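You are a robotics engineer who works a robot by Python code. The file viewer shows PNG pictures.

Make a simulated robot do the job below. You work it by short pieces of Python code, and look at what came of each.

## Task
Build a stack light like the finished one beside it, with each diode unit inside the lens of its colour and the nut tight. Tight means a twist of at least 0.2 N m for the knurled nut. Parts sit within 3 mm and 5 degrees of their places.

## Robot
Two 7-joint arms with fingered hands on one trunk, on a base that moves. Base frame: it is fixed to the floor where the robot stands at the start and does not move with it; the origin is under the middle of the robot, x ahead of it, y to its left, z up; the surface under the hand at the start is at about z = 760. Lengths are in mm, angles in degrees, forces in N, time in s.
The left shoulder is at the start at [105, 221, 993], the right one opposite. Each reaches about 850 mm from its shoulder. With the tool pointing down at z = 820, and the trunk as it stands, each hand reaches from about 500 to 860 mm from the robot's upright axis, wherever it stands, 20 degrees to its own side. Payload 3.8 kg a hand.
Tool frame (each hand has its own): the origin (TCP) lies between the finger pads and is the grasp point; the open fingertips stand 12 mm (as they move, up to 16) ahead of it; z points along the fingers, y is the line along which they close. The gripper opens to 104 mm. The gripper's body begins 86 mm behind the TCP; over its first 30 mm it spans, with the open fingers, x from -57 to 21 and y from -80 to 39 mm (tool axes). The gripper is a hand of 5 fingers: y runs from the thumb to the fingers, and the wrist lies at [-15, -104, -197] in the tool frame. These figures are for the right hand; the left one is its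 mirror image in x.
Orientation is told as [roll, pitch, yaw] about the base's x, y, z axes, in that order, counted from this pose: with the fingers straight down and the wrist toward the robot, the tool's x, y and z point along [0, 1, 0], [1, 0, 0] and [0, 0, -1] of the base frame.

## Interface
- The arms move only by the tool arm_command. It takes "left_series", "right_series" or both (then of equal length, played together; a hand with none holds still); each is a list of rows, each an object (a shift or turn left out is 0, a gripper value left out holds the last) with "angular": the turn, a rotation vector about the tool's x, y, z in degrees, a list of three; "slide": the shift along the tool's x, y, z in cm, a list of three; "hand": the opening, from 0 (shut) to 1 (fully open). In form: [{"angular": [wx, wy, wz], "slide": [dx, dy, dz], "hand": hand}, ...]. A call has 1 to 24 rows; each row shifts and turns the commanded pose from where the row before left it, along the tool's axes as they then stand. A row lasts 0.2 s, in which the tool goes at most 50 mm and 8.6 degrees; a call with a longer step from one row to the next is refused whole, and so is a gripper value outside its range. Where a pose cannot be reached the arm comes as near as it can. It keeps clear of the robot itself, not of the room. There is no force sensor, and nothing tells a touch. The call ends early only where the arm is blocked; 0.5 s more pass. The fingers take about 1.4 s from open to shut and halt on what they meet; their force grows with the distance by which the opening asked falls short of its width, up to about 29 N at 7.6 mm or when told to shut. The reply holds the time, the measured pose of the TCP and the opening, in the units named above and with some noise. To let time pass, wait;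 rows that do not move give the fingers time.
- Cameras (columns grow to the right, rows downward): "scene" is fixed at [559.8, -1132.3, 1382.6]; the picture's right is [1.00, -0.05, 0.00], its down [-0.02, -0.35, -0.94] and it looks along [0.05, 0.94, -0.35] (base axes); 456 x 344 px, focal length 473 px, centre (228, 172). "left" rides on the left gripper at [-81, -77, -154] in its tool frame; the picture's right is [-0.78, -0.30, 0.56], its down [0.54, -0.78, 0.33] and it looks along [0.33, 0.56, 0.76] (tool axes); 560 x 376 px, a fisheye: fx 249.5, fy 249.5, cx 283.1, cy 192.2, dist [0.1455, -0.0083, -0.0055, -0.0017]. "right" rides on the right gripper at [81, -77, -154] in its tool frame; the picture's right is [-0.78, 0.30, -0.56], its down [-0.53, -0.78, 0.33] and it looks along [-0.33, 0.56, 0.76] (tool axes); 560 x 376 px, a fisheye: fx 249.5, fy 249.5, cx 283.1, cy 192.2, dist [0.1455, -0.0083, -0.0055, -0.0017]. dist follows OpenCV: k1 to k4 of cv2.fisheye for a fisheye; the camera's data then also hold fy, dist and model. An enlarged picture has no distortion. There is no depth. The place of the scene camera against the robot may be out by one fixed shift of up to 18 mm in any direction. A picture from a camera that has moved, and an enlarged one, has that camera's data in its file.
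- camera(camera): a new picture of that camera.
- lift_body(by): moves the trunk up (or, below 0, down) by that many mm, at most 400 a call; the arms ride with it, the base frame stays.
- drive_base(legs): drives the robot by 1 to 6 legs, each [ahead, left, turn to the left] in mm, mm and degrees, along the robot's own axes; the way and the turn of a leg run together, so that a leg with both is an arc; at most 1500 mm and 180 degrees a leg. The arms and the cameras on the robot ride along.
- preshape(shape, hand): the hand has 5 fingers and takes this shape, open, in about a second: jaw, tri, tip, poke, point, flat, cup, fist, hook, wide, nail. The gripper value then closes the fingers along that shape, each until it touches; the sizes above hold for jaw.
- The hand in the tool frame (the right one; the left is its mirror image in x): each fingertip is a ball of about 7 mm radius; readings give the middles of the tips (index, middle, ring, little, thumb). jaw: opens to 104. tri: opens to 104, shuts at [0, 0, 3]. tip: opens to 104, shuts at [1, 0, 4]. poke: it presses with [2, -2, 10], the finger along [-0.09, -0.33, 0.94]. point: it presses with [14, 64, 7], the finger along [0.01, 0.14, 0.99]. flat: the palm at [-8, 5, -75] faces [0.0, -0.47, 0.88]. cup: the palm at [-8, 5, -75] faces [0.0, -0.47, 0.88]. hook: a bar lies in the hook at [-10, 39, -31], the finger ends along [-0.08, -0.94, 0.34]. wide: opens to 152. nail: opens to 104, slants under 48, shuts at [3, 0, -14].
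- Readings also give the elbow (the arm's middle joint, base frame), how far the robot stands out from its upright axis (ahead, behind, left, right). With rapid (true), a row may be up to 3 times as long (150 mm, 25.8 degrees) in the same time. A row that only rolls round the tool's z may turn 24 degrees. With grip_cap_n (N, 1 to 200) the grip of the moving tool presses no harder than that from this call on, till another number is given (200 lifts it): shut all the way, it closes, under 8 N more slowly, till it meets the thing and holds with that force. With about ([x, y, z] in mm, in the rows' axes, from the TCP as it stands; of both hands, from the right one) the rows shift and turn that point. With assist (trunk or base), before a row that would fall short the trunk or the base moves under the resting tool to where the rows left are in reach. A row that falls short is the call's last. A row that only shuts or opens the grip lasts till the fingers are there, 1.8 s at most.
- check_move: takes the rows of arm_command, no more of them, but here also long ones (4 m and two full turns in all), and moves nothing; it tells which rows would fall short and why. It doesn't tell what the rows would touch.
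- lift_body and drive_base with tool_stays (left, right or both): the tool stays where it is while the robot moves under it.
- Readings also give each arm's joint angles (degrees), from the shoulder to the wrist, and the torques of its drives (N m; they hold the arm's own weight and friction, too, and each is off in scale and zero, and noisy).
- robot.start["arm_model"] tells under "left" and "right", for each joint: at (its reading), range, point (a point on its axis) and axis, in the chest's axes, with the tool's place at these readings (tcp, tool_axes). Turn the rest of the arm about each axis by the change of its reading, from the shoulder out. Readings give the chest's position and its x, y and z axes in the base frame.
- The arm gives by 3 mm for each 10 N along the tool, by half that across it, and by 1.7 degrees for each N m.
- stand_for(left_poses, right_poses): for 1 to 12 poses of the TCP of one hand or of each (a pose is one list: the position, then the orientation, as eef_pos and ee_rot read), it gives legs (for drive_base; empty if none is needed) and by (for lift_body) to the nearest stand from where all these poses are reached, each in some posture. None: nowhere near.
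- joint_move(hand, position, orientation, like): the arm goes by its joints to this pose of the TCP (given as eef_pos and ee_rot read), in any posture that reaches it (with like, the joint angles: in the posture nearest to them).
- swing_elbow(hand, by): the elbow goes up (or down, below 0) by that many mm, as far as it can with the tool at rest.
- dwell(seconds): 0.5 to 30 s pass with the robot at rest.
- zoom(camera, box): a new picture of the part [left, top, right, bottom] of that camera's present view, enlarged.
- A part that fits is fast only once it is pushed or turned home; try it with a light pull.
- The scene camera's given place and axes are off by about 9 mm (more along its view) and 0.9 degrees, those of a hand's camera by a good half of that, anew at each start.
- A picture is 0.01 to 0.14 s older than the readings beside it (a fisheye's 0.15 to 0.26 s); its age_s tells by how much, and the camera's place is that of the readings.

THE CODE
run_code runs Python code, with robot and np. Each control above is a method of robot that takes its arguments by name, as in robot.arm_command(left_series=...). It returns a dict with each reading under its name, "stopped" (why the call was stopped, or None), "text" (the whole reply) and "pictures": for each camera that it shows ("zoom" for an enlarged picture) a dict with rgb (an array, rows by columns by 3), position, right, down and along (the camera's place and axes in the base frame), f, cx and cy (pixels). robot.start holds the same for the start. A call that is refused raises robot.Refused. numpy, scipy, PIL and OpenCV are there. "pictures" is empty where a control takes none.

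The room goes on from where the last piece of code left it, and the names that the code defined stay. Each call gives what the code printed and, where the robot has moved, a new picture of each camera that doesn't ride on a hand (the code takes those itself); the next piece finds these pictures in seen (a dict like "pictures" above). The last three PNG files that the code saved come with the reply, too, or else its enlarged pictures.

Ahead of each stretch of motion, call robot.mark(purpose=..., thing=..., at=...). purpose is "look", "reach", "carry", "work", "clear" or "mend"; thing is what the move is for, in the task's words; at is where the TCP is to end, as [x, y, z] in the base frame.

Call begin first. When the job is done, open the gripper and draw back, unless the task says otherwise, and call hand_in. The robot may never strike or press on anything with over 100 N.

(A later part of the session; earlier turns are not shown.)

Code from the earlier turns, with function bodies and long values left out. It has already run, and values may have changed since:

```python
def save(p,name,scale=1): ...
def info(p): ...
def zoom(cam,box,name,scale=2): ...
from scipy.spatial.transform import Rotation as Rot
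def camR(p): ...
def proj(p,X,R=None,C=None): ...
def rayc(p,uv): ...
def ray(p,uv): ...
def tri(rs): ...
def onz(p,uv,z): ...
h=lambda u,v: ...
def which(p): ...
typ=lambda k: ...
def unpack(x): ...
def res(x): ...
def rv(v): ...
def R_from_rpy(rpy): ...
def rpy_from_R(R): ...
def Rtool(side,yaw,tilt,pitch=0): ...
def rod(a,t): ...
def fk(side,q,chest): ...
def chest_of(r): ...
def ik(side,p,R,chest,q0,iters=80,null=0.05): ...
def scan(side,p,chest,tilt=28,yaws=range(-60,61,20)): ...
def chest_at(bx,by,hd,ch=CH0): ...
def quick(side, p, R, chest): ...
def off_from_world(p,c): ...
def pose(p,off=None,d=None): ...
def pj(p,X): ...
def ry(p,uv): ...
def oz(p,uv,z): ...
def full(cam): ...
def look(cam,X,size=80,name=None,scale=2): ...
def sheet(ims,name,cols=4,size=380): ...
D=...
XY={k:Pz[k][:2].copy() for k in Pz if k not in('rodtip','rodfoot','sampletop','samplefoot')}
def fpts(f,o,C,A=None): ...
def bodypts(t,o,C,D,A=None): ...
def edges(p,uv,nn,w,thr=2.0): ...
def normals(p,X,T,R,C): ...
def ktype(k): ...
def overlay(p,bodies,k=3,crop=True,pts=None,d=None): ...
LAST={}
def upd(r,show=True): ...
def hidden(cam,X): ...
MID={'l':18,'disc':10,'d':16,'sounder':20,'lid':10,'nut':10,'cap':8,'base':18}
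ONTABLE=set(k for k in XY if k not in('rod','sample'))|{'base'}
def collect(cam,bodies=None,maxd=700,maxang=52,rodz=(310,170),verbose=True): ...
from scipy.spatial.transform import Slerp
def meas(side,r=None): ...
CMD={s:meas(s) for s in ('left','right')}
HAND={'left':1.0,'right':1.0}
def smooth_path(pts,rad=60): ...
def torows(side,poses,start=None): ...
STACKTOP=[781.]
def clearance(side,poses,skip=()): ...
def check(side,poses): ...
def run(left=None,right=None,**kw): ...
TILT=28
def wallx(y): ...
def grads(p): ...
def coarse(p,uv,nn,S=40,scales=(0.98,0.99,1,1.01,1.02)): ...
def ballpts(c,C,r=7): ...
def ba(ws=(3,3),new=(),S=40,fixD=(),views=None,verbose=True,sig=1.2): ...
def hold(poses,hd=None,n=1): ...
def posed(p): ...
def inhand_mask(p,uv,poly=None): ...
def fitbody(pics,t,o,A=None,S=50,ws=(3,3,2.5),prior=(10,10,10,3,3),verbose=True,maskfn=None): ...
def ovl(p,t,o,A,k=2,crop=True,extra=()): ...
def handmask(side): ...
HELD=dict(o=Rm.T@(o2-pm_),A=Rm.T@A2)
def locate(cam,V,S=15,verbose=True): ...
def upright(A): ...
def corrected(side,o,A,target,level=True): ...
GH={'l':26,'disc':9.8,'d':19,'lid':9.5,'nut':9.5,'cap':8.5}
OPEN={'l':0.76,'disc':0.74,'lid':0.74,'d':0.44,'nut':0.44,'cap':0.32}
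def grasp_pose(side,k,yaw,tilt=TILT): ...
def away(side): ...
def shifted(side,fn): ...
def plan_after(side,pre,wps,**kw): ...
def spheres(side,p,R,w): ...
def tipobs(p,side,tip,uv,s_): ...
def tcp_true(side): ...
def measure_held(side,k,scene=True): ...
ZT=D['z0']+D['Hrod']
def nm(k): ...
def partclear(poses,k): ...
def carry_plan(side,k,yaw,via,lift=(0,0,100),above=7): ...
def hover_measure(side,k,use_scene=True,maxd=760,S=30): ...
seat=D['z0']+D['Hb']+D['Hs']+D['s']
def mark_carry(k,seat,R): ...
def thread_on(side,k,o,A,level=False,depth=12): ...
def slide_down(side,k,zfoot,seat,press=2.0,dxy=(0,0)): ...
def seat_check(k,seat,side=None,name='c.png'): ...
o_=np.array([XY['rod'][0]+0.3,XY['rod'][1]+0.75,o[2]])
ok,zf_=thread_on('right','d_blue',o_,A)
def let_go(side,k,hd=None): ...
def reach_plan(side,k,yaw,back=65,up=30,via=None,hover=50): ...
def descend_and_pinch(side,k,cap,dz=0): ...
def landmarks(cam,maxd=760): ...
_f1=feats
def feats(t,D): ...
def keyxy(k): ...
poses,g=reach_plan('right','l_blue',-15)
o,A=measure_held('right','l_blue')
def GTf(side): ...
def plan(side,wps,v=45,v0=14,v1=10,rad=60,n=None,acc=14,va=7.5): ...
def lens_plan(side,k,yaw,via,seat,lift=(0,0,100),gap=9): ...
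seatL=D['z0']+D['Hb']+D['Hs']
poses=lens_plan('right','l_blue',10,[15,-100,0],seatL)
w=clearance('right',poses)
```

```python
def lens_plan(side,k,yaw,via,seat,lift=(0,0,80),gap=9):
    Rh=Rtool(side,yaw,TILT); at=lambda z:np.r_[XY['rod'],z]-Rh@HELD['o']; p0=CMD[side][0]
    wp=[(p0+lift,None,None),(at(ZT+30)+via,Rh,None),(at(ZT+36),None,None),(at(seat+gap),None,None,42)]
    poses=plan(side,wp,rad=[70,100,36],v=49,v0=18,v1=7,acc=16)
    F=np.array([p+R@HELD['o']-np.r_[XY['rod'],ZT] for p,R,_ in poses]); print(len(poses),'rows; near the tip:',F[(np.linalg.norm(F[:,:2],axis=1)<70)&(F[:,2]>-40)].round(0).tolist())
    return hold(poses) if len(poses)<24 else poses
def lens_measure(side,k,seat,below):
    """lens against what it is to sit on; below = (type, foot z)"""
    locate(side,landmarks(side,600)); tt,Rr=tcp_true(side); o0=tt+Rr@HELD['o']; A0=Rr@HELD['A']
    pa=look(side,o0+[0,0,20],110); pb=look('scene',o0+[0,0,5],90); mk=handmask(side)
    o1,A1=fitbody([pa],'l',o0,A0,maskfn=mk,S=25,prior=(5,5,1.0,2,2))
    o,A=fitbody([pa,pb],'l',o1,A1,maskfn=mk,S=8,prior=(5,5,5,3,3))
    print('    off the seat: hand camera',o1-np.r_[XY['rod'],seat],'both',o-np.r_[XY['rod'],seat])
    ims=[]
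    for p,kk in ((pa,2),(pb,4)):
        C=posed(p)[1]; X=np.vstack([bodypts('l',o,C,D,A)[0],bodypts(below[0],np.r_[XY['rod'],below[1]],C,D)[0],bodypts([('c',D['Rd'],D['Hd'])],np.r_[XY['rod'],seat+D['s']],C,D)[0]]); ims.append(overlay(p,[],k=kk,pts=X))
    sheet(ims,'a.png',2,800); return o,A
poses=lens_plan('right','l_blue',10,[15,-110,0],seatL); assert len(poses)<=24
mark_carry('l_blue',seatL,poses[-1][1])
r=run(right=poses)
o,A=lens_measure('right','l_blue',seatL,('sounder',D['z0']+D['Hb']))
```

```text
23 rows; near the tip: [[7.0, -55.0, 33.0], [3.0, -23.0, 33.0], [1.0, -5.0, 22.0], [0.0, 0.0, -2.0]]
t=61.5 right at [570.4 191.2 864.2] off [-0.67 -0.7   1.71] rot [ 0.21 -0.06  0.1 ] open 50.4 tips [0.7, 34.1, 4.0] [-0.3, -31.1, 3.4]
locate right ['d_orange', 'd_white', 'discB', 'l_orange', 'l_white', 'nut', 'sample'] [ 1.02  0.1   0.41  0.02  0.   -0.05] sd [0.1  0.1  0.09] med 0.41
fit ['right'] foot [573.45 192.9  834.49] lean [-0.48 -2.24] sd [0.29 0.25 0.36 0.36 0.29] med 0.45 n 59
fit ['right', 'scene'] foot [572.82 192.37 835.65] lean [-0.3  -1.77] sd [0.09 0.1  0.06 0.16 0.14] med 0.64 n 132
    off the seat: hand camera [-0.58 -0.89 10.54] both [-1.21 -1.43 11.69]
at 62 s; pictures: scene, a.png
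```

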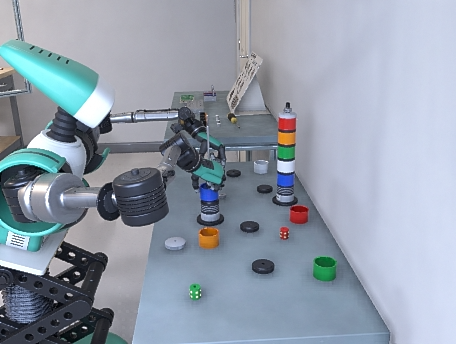

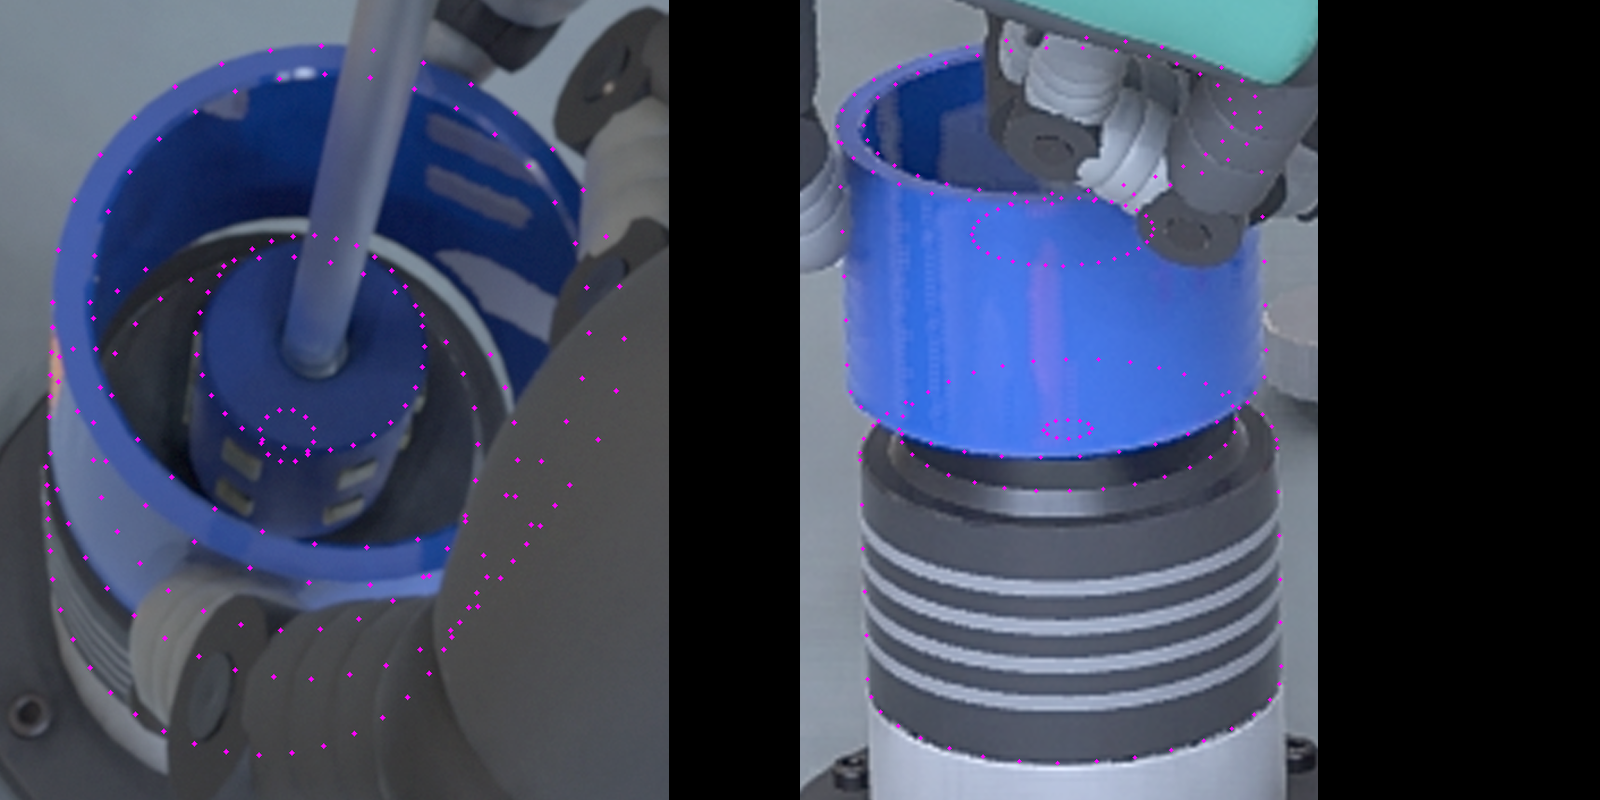

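```python
def lens_seat(side,k,o,A,seat,press=1.2):
    pt,Rt=corrected(side,o,A,np.r_[XY['rod'],seat+6]); print('correction',pt-CMD[side][0])
    r=run(**{side:[(pt,Rt,0.0)]+[(pt-[0,0,z],Rt,0.0) for z in (2.5,5,6+press)]})
    return seat_check(k,seat,side)
o,A=lens_seat('right','l_blue',o,A,seatL)
```

```text
correction [ 1.35  2.26 -5.68]
t=62.7 right at [572.1 193.2 852.3] off [-0.32 -0.96  2.69] rot [-0.09 -0.12  0.11] open 50.4 tips [0.7, 34.1, 4.0] [-0.3, -31.1, 3.4]
fit ['scene'] foot [574.41 193.83 823.89] lean [-0.38  0.04] sd [0.11 0.3  0.15 0.19 0.19] med 0.59 n 79
    off the seat [ 0.38  0.03 -0.07]
at 63 s; pictures: scene, c.png
```

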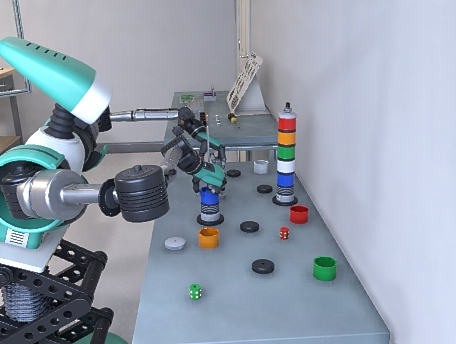

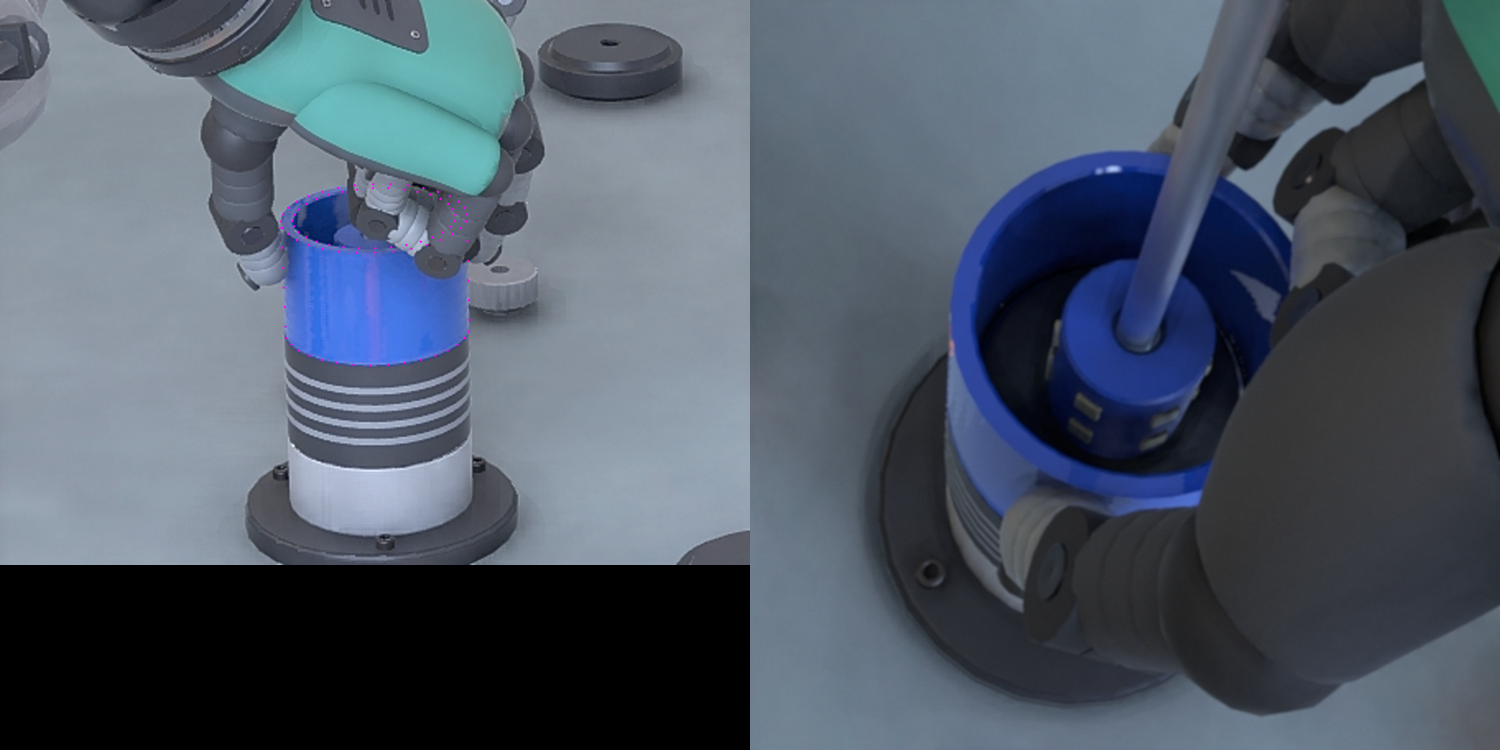

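```python
STACKTOP[0]=seatL+D['Hl']
let_go('right','l_blue')
g,Rg=grasp_pose('right','discC',10); p,R=CMD['right']
poses=hold(plan('right',[(p+away('right')*75+[0,0,30],R,None),(g+[0,-10,95],Rg,OPEN['disc']),(g+[0,0,45],None,None)],rad=45,v1=8)); w=clearance('right',poses)
assert min(v[0] for v in w.values())>5
robot.mark(purpose='reach',thing='spacer disc',at=g.round(1).tolist())
r=run(right=poses)
seat_check('l_blue',seatL)
r=descend_and_pinch('right','discC',8)
o,A=measure_held('right','discC')
```

```text
t=64.4 right at [572.  193.2 849.9] off [-0.42 -0.96  0.29] rot [-0.09 -0.12  0.11] open 80.3 tips [0.4, 46.9, 3.9] [-0.3, -46.7, 3.1]
right 10 rows; joint margin 25 ; near: {'rod': (24, 0), 'stack': (9, 0), 'discC': (34, 9)} q [ 110.   37.  -91.  100. -110.   47. -110.]
t=66.8 right at [686.4 117.  816.5] off [ 0.11 -2.6  -1.03] rot [-0.23  0.16 -0.1 ] open 77.8 tips [-0.5, 45.5, 3.8] [0.3, -45.3, 3.4]
fit ['scene'] foot [574.44 193.84 823.95] lean [-0.23 -0.27] sd [0.14 0.3  0.16 0.21 0.21] med 0.63 n 73
    off the seat [ 0.41  0.04 -0.  ]
locate right ['d_orange', 'discB', 'l_red', 'nut', 'sample', 'flange', 'discC'] [-0.97 -0.27  0.33 -0.01 -0.02  0.1 ] sd [0.11 0.1  0.1 ] med 0.46
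seen at [-0.04 -0.09]
arm offset [ 0.02 -1.77 -0.03]
move [ -0.02   1.24 -44.99]
right 4 rows; joint margin 44 ; near: {'d_red': (38, 3)} q [ 107.   37.  -95.   99. -115.   42. -107.]
t=69.8 right at [685.4 119.  772.5] off [-0.87 -1.84 -0.04] rot [-0.12  0.08  0.  ] open 54.8 tips [0.7, 34.9, 3.6] [0.7, -33.8, 3.8]
fit ['right'] foot [686.96 122.43 759.25] lean [0.15 0.34] sd [0.16 0.12 0.27 0.39 0.33] med 0.3 n 57
grip point in the tool [0.06 1.23 3.44] moved by [1.06 0.69]
at 70 s; pictures: scene, c.png, a.png
```

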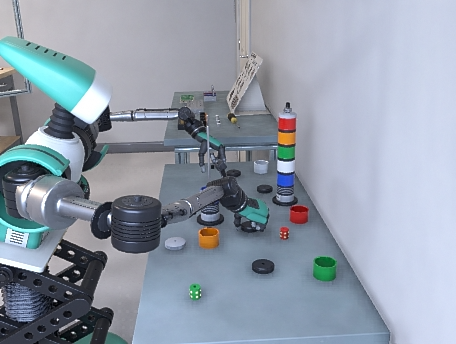

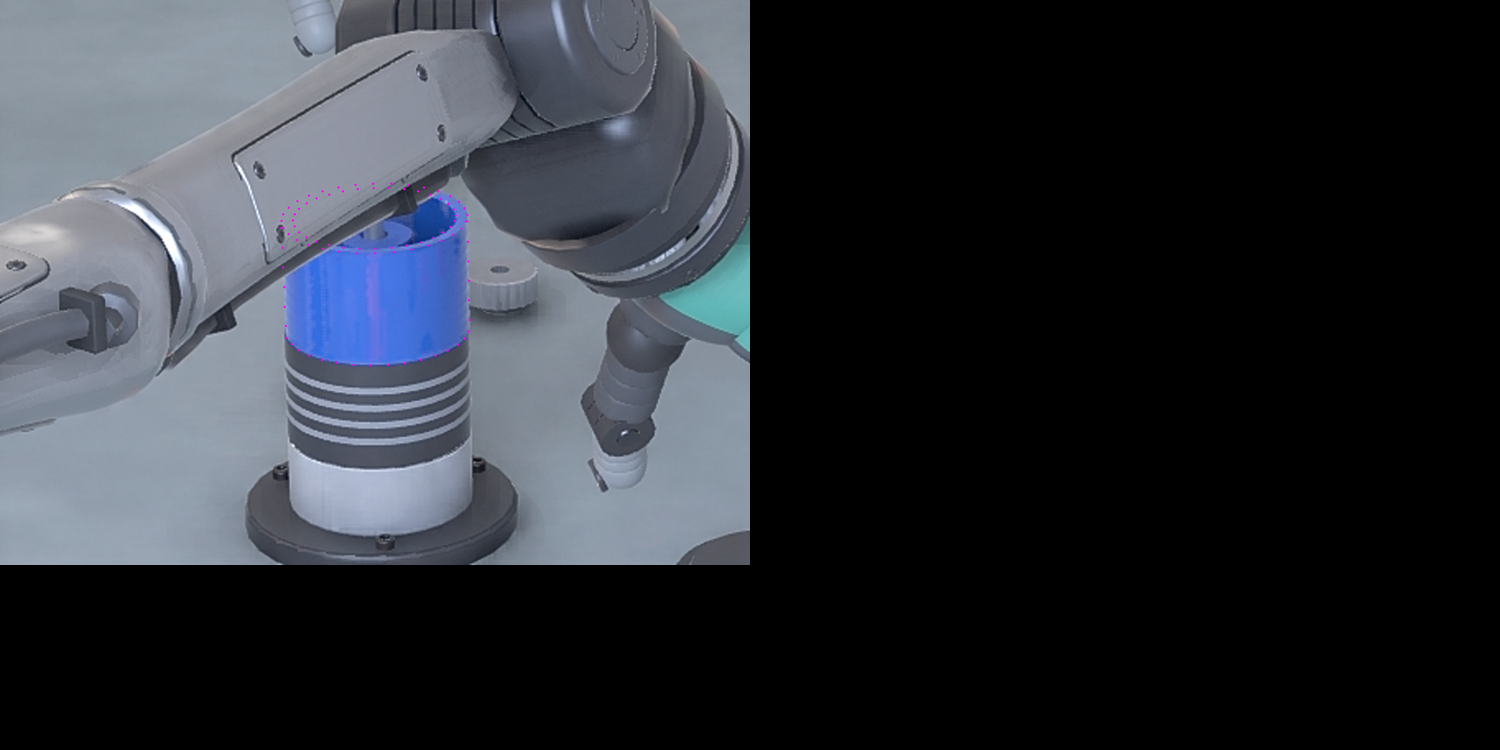

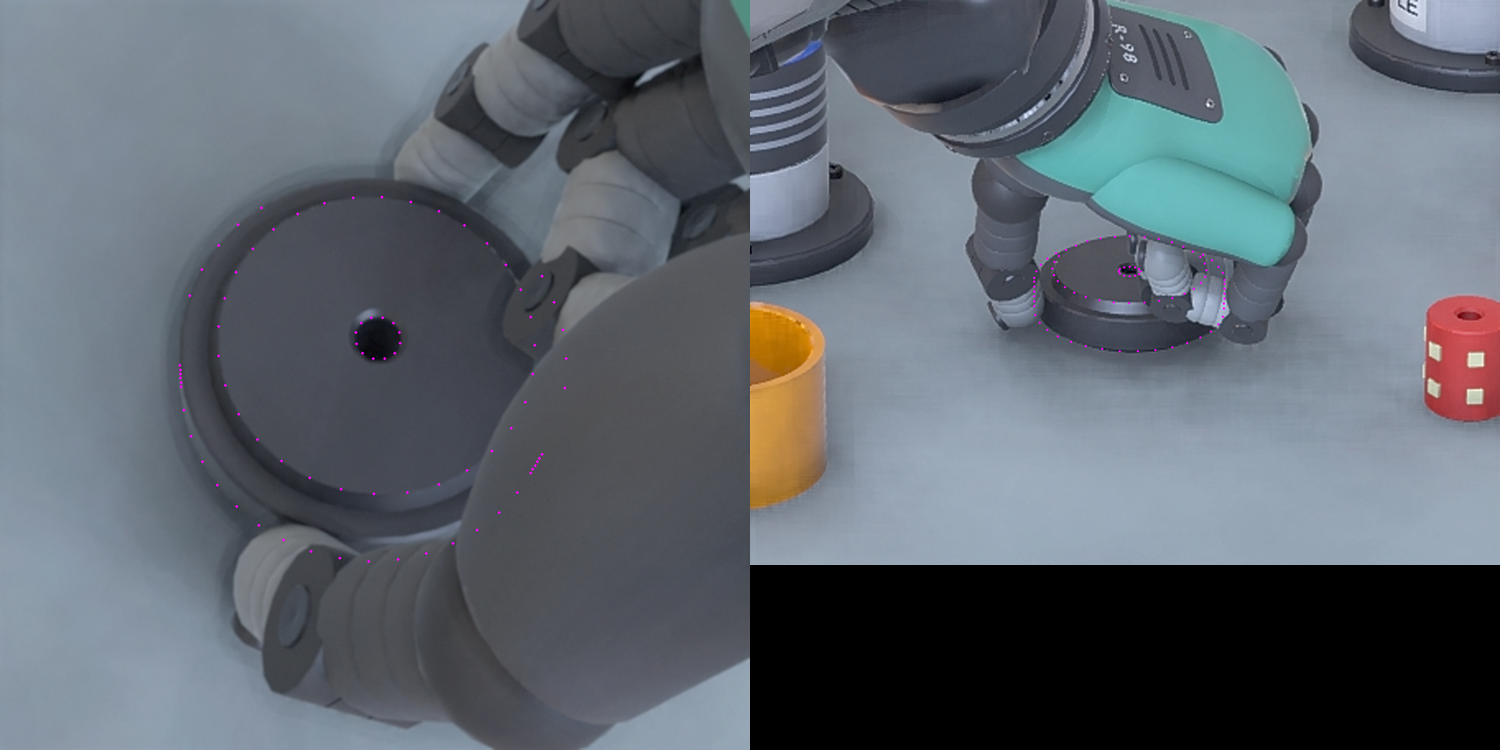

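```python
seatD=seatL+D['Hl']-D['s']
poses=carry_plan('right','discC',10,via=[100,-62,30],lift=(0,0,120)); w=clearance('right',poses); pc_=partclear(poses,'discC')
assert min(v[0] for k,v in w.items() if k!='table')>5 and min(pc_.values())>5
mark_carry('discC',seatD,poses[-1][1])
r=run(right=poses)
o,A,pa,pb=hover_measure('right','discC')
```

```text
right 15 rows; joint margin 33 ; near: {'table': (17, 0), 'rod': (13, 14)} q [ 136.   24.  -73.   95.  -88.   77. -102.]
part near {'rod': 7.0}
t=73.0 right at [ 572.7  191.6 1101. ] off [-0.4  -0.32 -1.08] rot [-0.12  0.08 -0.1 ] open 50.9 tips [0.4, 33.9, 4.3] [0.6, -31.8, 2.4]
locate right ['d_orange', 'd_white', 'discB', 'l_orange', 'l_white', 'nut', 'sample', 'sample'] [-0.84 -0.94 -0.21 -0.02 -0.11 -0.04] sd [0.23 0.15 0.11] med 0.44
fit ['right'] foot [ 574.73  193.64 1089.24] lean [-0.19  0.21] sd [0.15 0.12 0.28 0.4  0.33] med 0.25 n 63
fit ['right', 'scene'] foot [ 574.63  193.61 1089.36] lean [0.05 0.27] sd [0.05 0.05 0.05 0.15 0.17] med 0.39 n 130
    off the rod: hand camera [ 0.7  -0.15  6.96] both [ 0.6  -0.19  7.08]
at 73 s; pictures: scene, a.png
```

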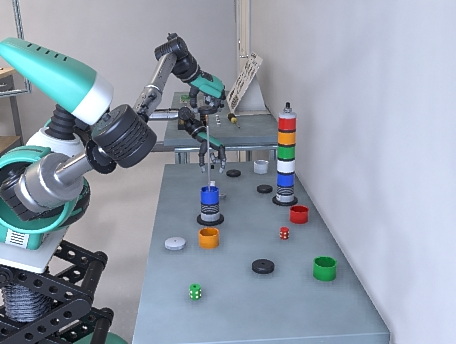

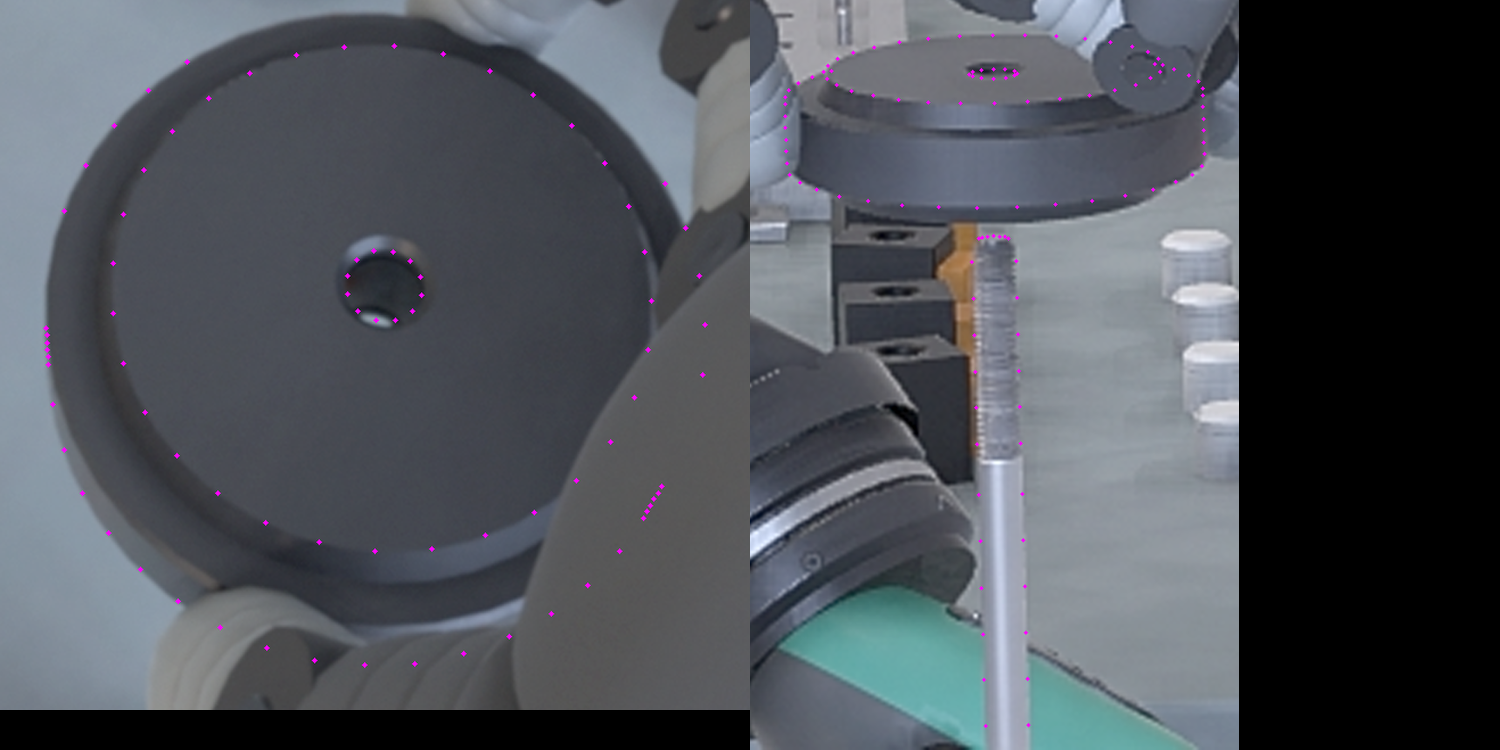

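```python
ok,zf_=thread_on('right','discC',o,A,depth=9); print(ok)
if ok: o,A=slide_down('right','discC',zf_,seatD,dxy=(0.6,0.8))
```

```text
correction [-0.6   0.19 -4.08]
t=75.1 right at [ 572.   191.1 1085.7] off [-0.5  -1.01 -0.3 ] rot [-0.23  0.16  0.  ] open 50.9 tips [0.9, 33.6, 4.1] [0.9, -31.8, 3.1]
fit ['scene'] foot [ 573.91  193.86 1072.83] lean [ 0.45 -0.53] sd [0.08 0.5  0.13 0.18 0.21] med 0.69 n 75
    on the rod [-0.12  0.07 -9.45]
True
right 12 rows; joint margin 26 ; near: {'rod': (7, 2), 'stack': (-3, 11)} q [ 118.   32.  -90.  118. -117.   59.  -85.]
t=77.9 right at [572.5 191.1 868.7] off [-0.6  -1.81  1.01] rot [-0.12  0.08  0.  ] open 50.4 tips [1.4, 32.1, 3.6] [1.5, -33.4, 3.0]
fit ['scene'] foot [574.29 193.79 856.59] lean [ 0.03 -0.15] sd [0.1  0.3  0.14 0.19 0.24] med 0.39 n 63
    off the seat [ 0.26 -0.   -0.37]
at 78 s; pictures: scene, b.png, c.png
```

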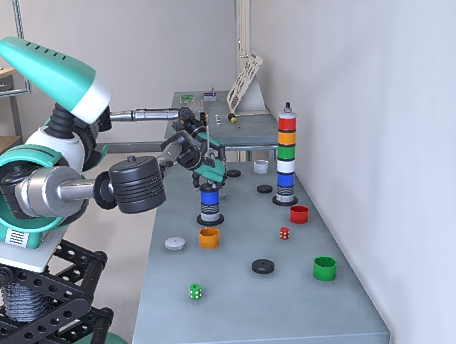

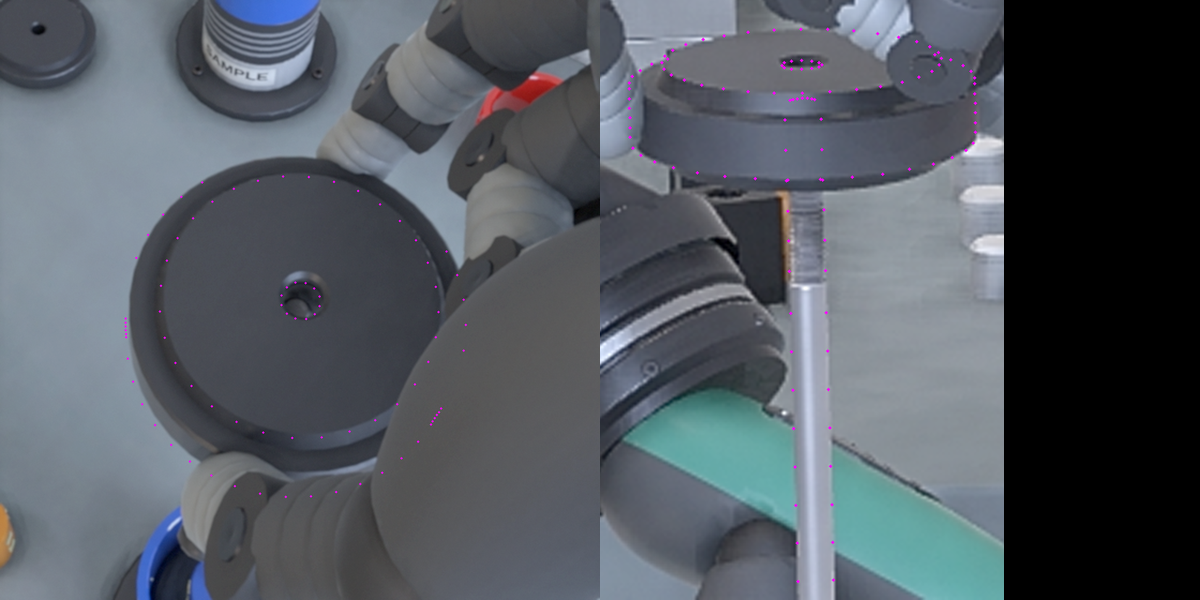

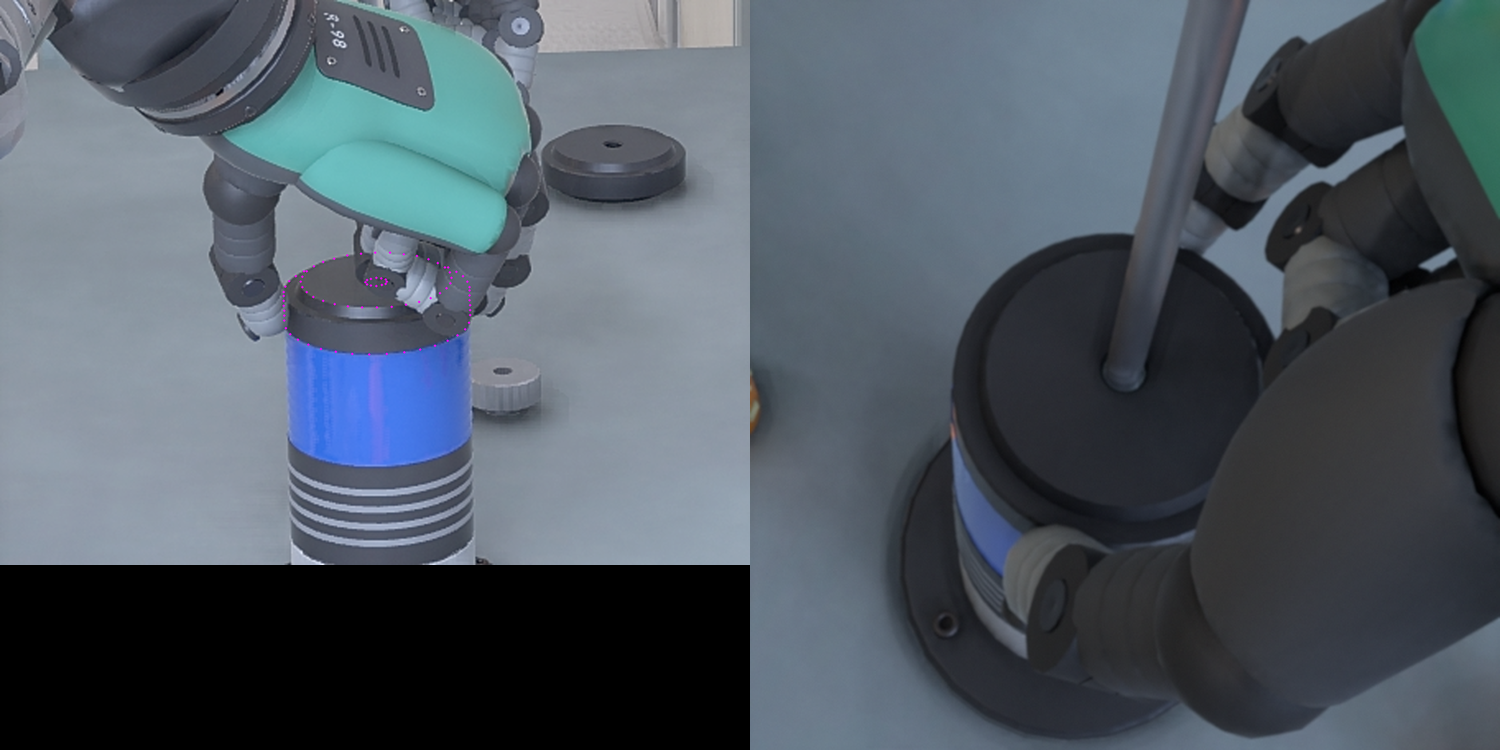

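```python
def descend_and_pinch(side,k,cap,dz=0):
    t=typ(k); sz=90 if t in('l','disc','lid') else 55
    V=[v for v in landmarks(side,450) if v[1]!=k]; pa=look(side,np.r_[XY[k],D['z0']+MID[t]],sz); locate(side,V+[(pa,k)],S=30)
    o,A=fitbody([pa],t,np.r_[XY[k],D['z0']],maskfn=handmask(side),S=20,prior=(10,10,.3,.2,.2),verbose=False); print('seen at',o[:2]-XY[k])
    assert np.linalg.norm(o[:2]-XY[k])<2.5
    tt,Rr=tcp_true(side); err=tt-CMD[side][0]; R=CMD[side][1]; print('arm offset',err); err=err*[.7,.7,.3]
    g=np.r_[XY[k],D['z0']+GH[t]+dz]-R@GTf(side)-err; print('move',g-CMD[side][0])
    poses=plan(side,[(g+[0,0,28],None,None),(g,None,None)],v=18,v0=10,v1=5,acc=7,rad=12); w=clearance(side,poses,skip=(k,'table'))
    assert min(v[0] for v in w.values())>3
    robot.mark(purpose='reach',thing=nm(k),at=g.round(1).tolist())
    r=run(**{side:hold(hold(hold(poses),0.0))},grip_cap_n=cap); ONTABLE.discard(k); return r
def clear_to(side,k,nxt,yaw,back=70,up=35,hover=50,via=None):
    p,R=CMD[side]; g,Rg=grasp_pose(side,nxt,yaw); hd=OPEN[typ(k)]
    wp=[(p+away(side)*back+[0,0,up],R,hd)]+([(np.array(via,float),None,None)] if via is not None else [])+[(g+[0,0,hover+40],Rg,OPEN[typ(nxt)]),(g+[0,0,hover],None,None)]
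    poses=plan_after(side,[(p,R,hd)],wp,rad=70,v1=8); w=clearance(side,poses)
    assert min(v[0] for v in w.values())>3
    robot.mark(purpose='clear',thing=nm(k),at=(g+[0,0,hover]).round(1).tolist())
    return run(**{side:poses})
STACKTOP[0]=seatD+16
clear_to('right','discC','d_green',0); print(LAST['right_joint angles'])
seat_check('discC',seatD)
r=descend_and_pinch('left','d_white',8)
o,A=measure_held('left','d_white')
```

```text
right 14 rows; joint margin 9 ; near: {'rod': (14, 0), 'stack': (7, 0), 'd_green': (36, 13)} q [ 109.  108.  -89.  131.  -81.   46. -151.]
t=82.3 right at [ 530.  -207.7  831.1] off [-0.53 -2.47 -0.63] rot [-0.1 -0.1 -0. ] open 45.3 tips [-0.7, 28.8, 3.6] [-0.7, -30.9, 3.2]
[122.1, 108.4, -99.0, 130.8, -82.5, 50.1, -150.8]
fit ['scene'] foot [574.11 193.83 856.52] lean [0.19 0.25] sd [0.07 0.3  0.13 0.18 0.2 ] med 0.39 n 78
    off the seat [ 0.08  0.03 -0.44]
locate left ['d_orange', 'discB', 'nut', 'sample', 'flange', 'd_white'] [-0.02 -0.39 -1.41  0.04  0.04  0.02] sd [0.1  0.14 0.15] med 0.39
seen at [-0.02  0.03]
arm offset [0.48 0.65 0.45]
move [ -1.31  -1.21 -50.25]
left 5 rows; joint margin 36 ; near: {} q [111.  95. -98. 108. 116. -46.  -0.]
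t=85.5 left at [587.9 443.4 783.2] off [ 0.03 -0.57  1.61] rot [ 0.08 -0.12  0.3 ] open 16.0 tips [-0.9, 13.5, 4.3] [0.1, -21.2, 3.0]
fit ['left'] foot [585.14 442.29 759.3 ] lean [-0.23  0.24] sd [0.3  0.19 0.33 0.37 0.42] med 0.52 n 40
grip point in the tool [ 0.54 -3.14  6.08] moved by [-1.21 -0.24]
at 85 s; pictures: scene, c.png, a.png
```

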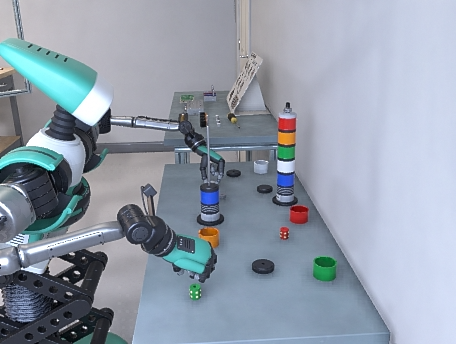

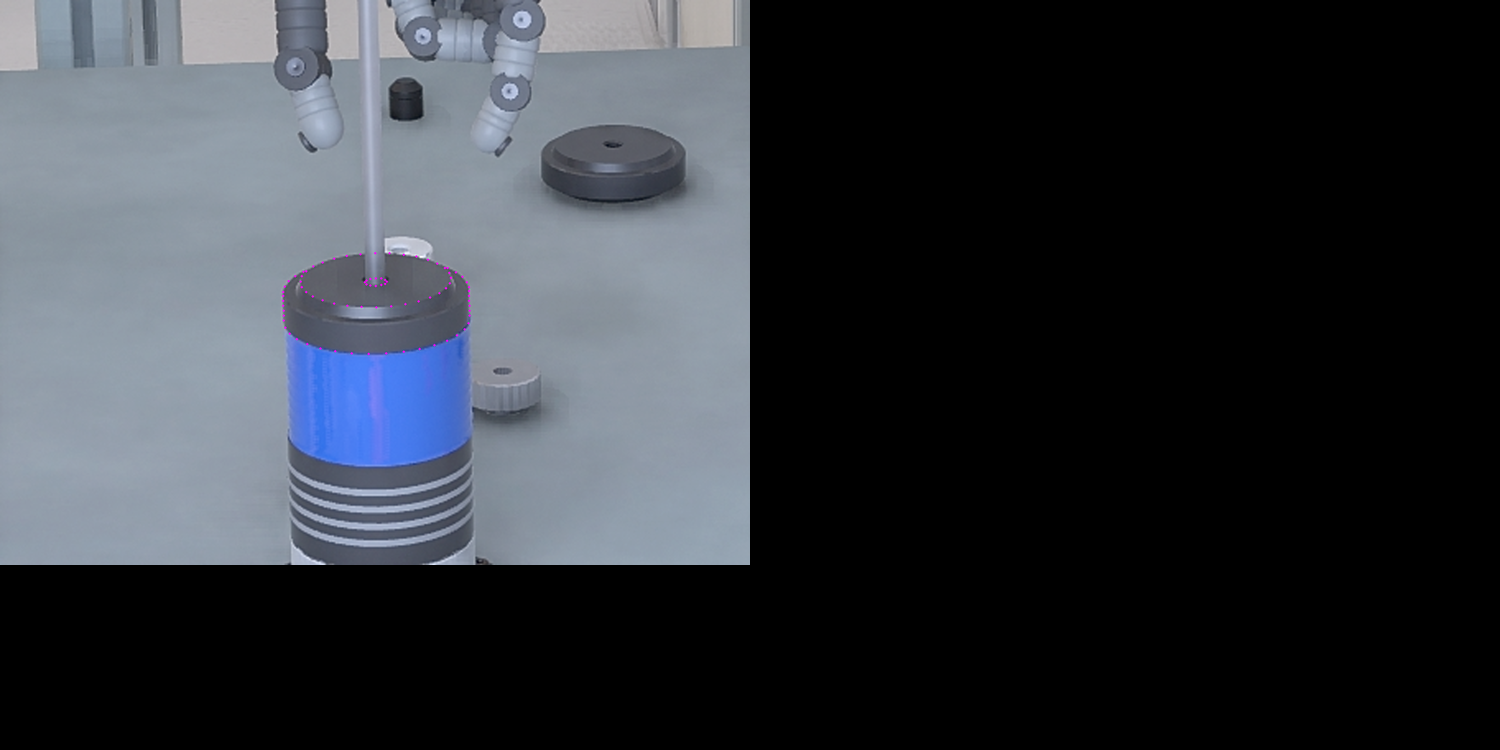

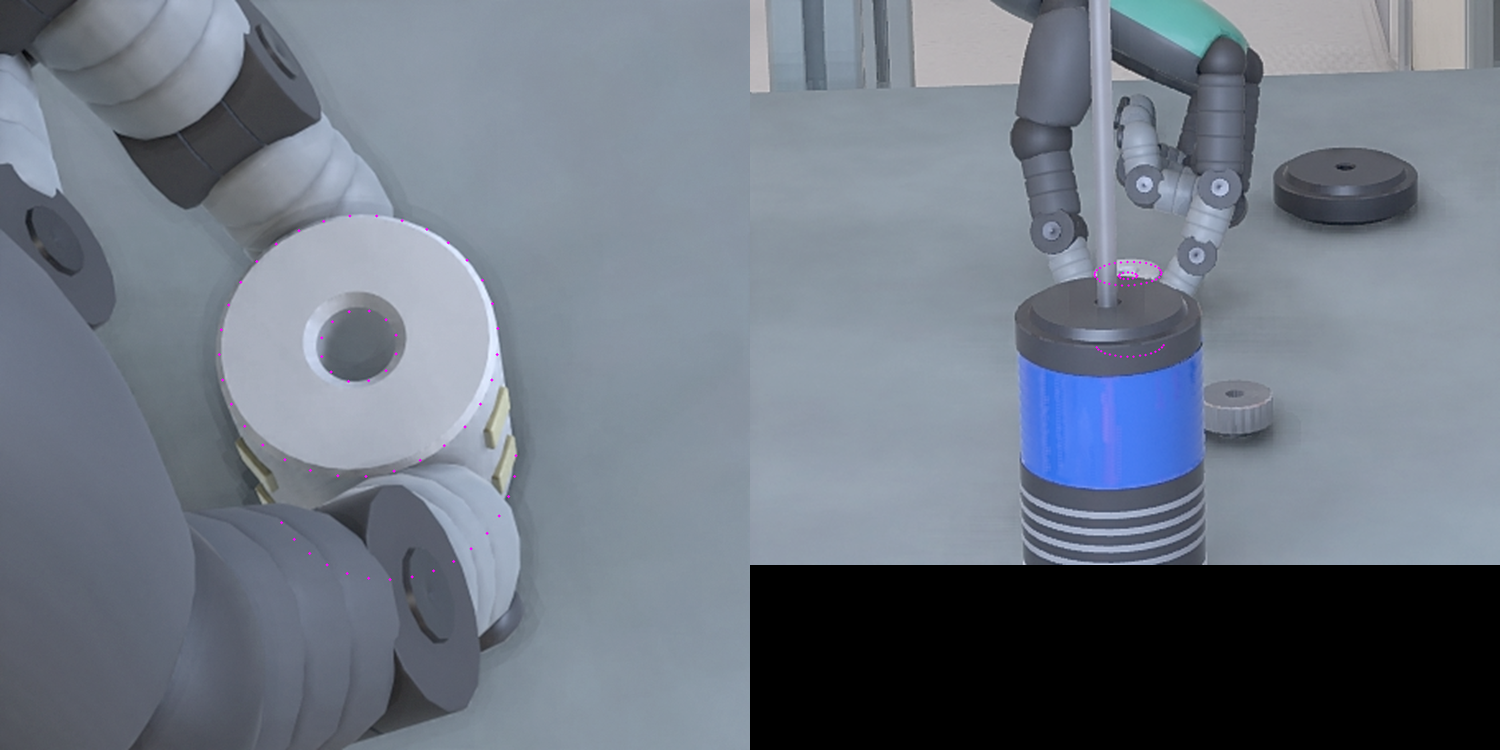

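```python
PITCH=D['Hl']+D['t']-0.1
seatL_=[seatL+i*PITCH for i in range(5)]; seatd_=[z+D['s'] for z in seatL_]; seatD_=[z+D['Hl']-D['s']-0.3 for z in seatL_]; print(seatL_,seatd_,seatD_)
def carry(side,k,yaw,via,seat,lift=(0,0,100),**kw):
    poses=carry_plan(side,k,yaw,via=via,lift=lift); w=clearance(side,poses); pc_=partclear(poses,k)
    assert min(v[0] for j,v in w.items() if j!='table')>5 and min(pc_.values())>5 and len(poses)<=24
    mark_carry(k,seat,poses[-1][1]); r=run(**{side:poses}); return hover_measure(side,k,**kw)
o,A,pa,pb=carry('left','d_white',-10,[0,110,25],seatd_[1])
```

```text
[823.9560396985618, 869.8966892594129, 915.8373388202642, 961.7779883811154, 1007.7186379419667] [827.0398398767928, 872.980489437644, 918.9211389984953, 964.8617885593465, 1010.8024381201977] [856.6626744227462, 902.6033239835974, 948.5439735444487, 994.4846231052999, 1040.4252726661512]
left 16 rows; joint margin 30 ; near: {'table': (25, 0), 'rod': (22, 15)} q [131.  53. -64. 103. 102. -84.  58.]
part near {'rod': 7.0}
t=88.9 left at [ 576.2  195.3 1114.1] off [-1.37 -0.32  0.2 ] rot [-0.1   0.02  0.2 ] open 16.0 tips [-0.9, 13.5, 4.3] [0.3, -19.3, 3.7]
locate left ['d_green', 'd_orange', 'd_red', 'discD', 'l_green', 'l_orange', 'lid', 'nut'] [-0.27  0.58 -0.46  0.13 -0.    0.01] sd [0.26 0.26 0.16] med 0.35
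fit ['left'] foot [ 574.31  193.6  1090.59] lean [-1.26  0.72] sd [0.36 0.28 0.4  0.54 0.48] med 0.41 n 42
fit ['left', 'scene'] foot [ 574.33  193.72 1090.53] lean [-1.24  0.43] sd [0.14 0.13 0.05 0.29 0.3 ] med 0.89 n 97
    off the rod: hand camera [ 0.28 -0.19  8.31] both [ 0.3  -0.08  8.25]
at 89 s; pictures: scene, a.png
```

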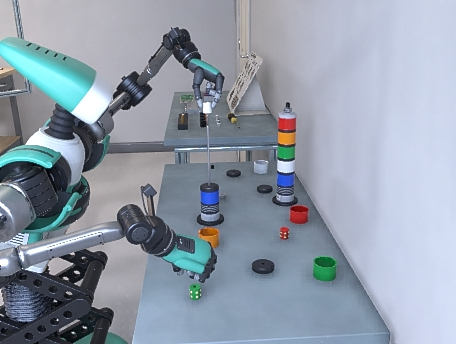

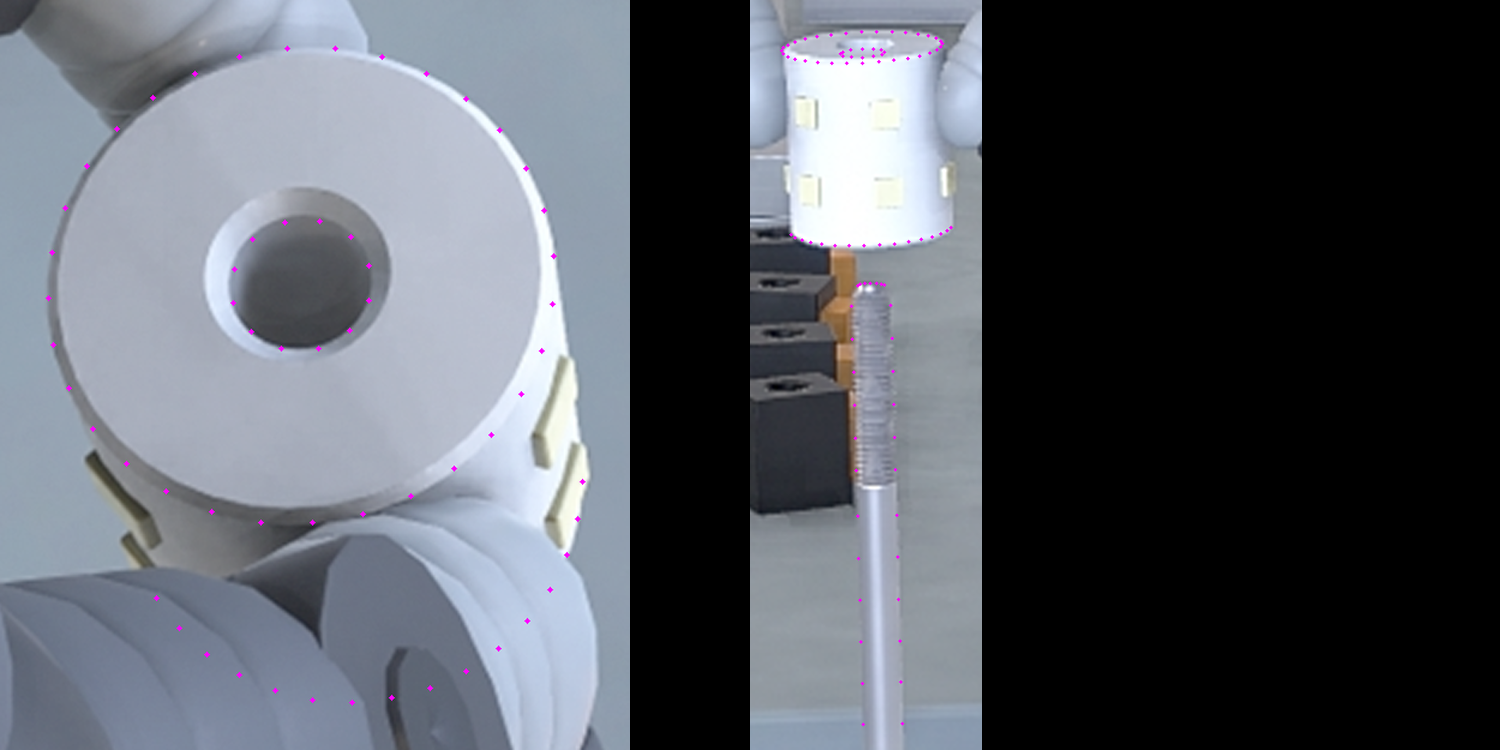

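```python
ok,zf_=thread_on('left','d_white',o,A,level=True); print(ok)
if ok: o,A=slide_down('left','d_white',zf_,seatd_[1])
```

```text
correction [ 0.21 -0.1  -5.31]
t=90.6 left at [ 578.5  194.5 1095. ] off [ 0.72 -1.02  1.41] rot [-0.1   0.02  0.1 ] open 16.0 tips [-0.9, 12.5, 3.7] [-0.1, -21.0, 2.3]
fit ['scene'] foot [ 574.63  193.77 1071.72] lean [ 0.46 -0.46] sd [0.2  0.5  0.12 0.44 0.44] med 0.52 n 59
    on the rod [  0.6   -0.03 -10.56]
True
left 11 rows; joint margin 17 ; near: {'rod': (5, 10), 'stack': (10, 10)} q [114.  69. -81. 127.  85. -57.  62.]
t=93.2 left at [577.5 195.8 895.4] off [-0.28  0.28  1.11] rot [-0.14 -0.18  0.2 ] open 15.4 tips [-0.6, 12.3, 3.9] [-1.0, -20.9, 3.0]
fit ['scene'] foot [574.5  193.77 872.74] lean [-0.5   1.71] sd [0.19 0.3  0.15 0.46 0.46] med 0.89 n 57
    off the seat [ 0.47 -0.02 -0.24]
at 93 s; pictures: scene, b.png, c.png
```

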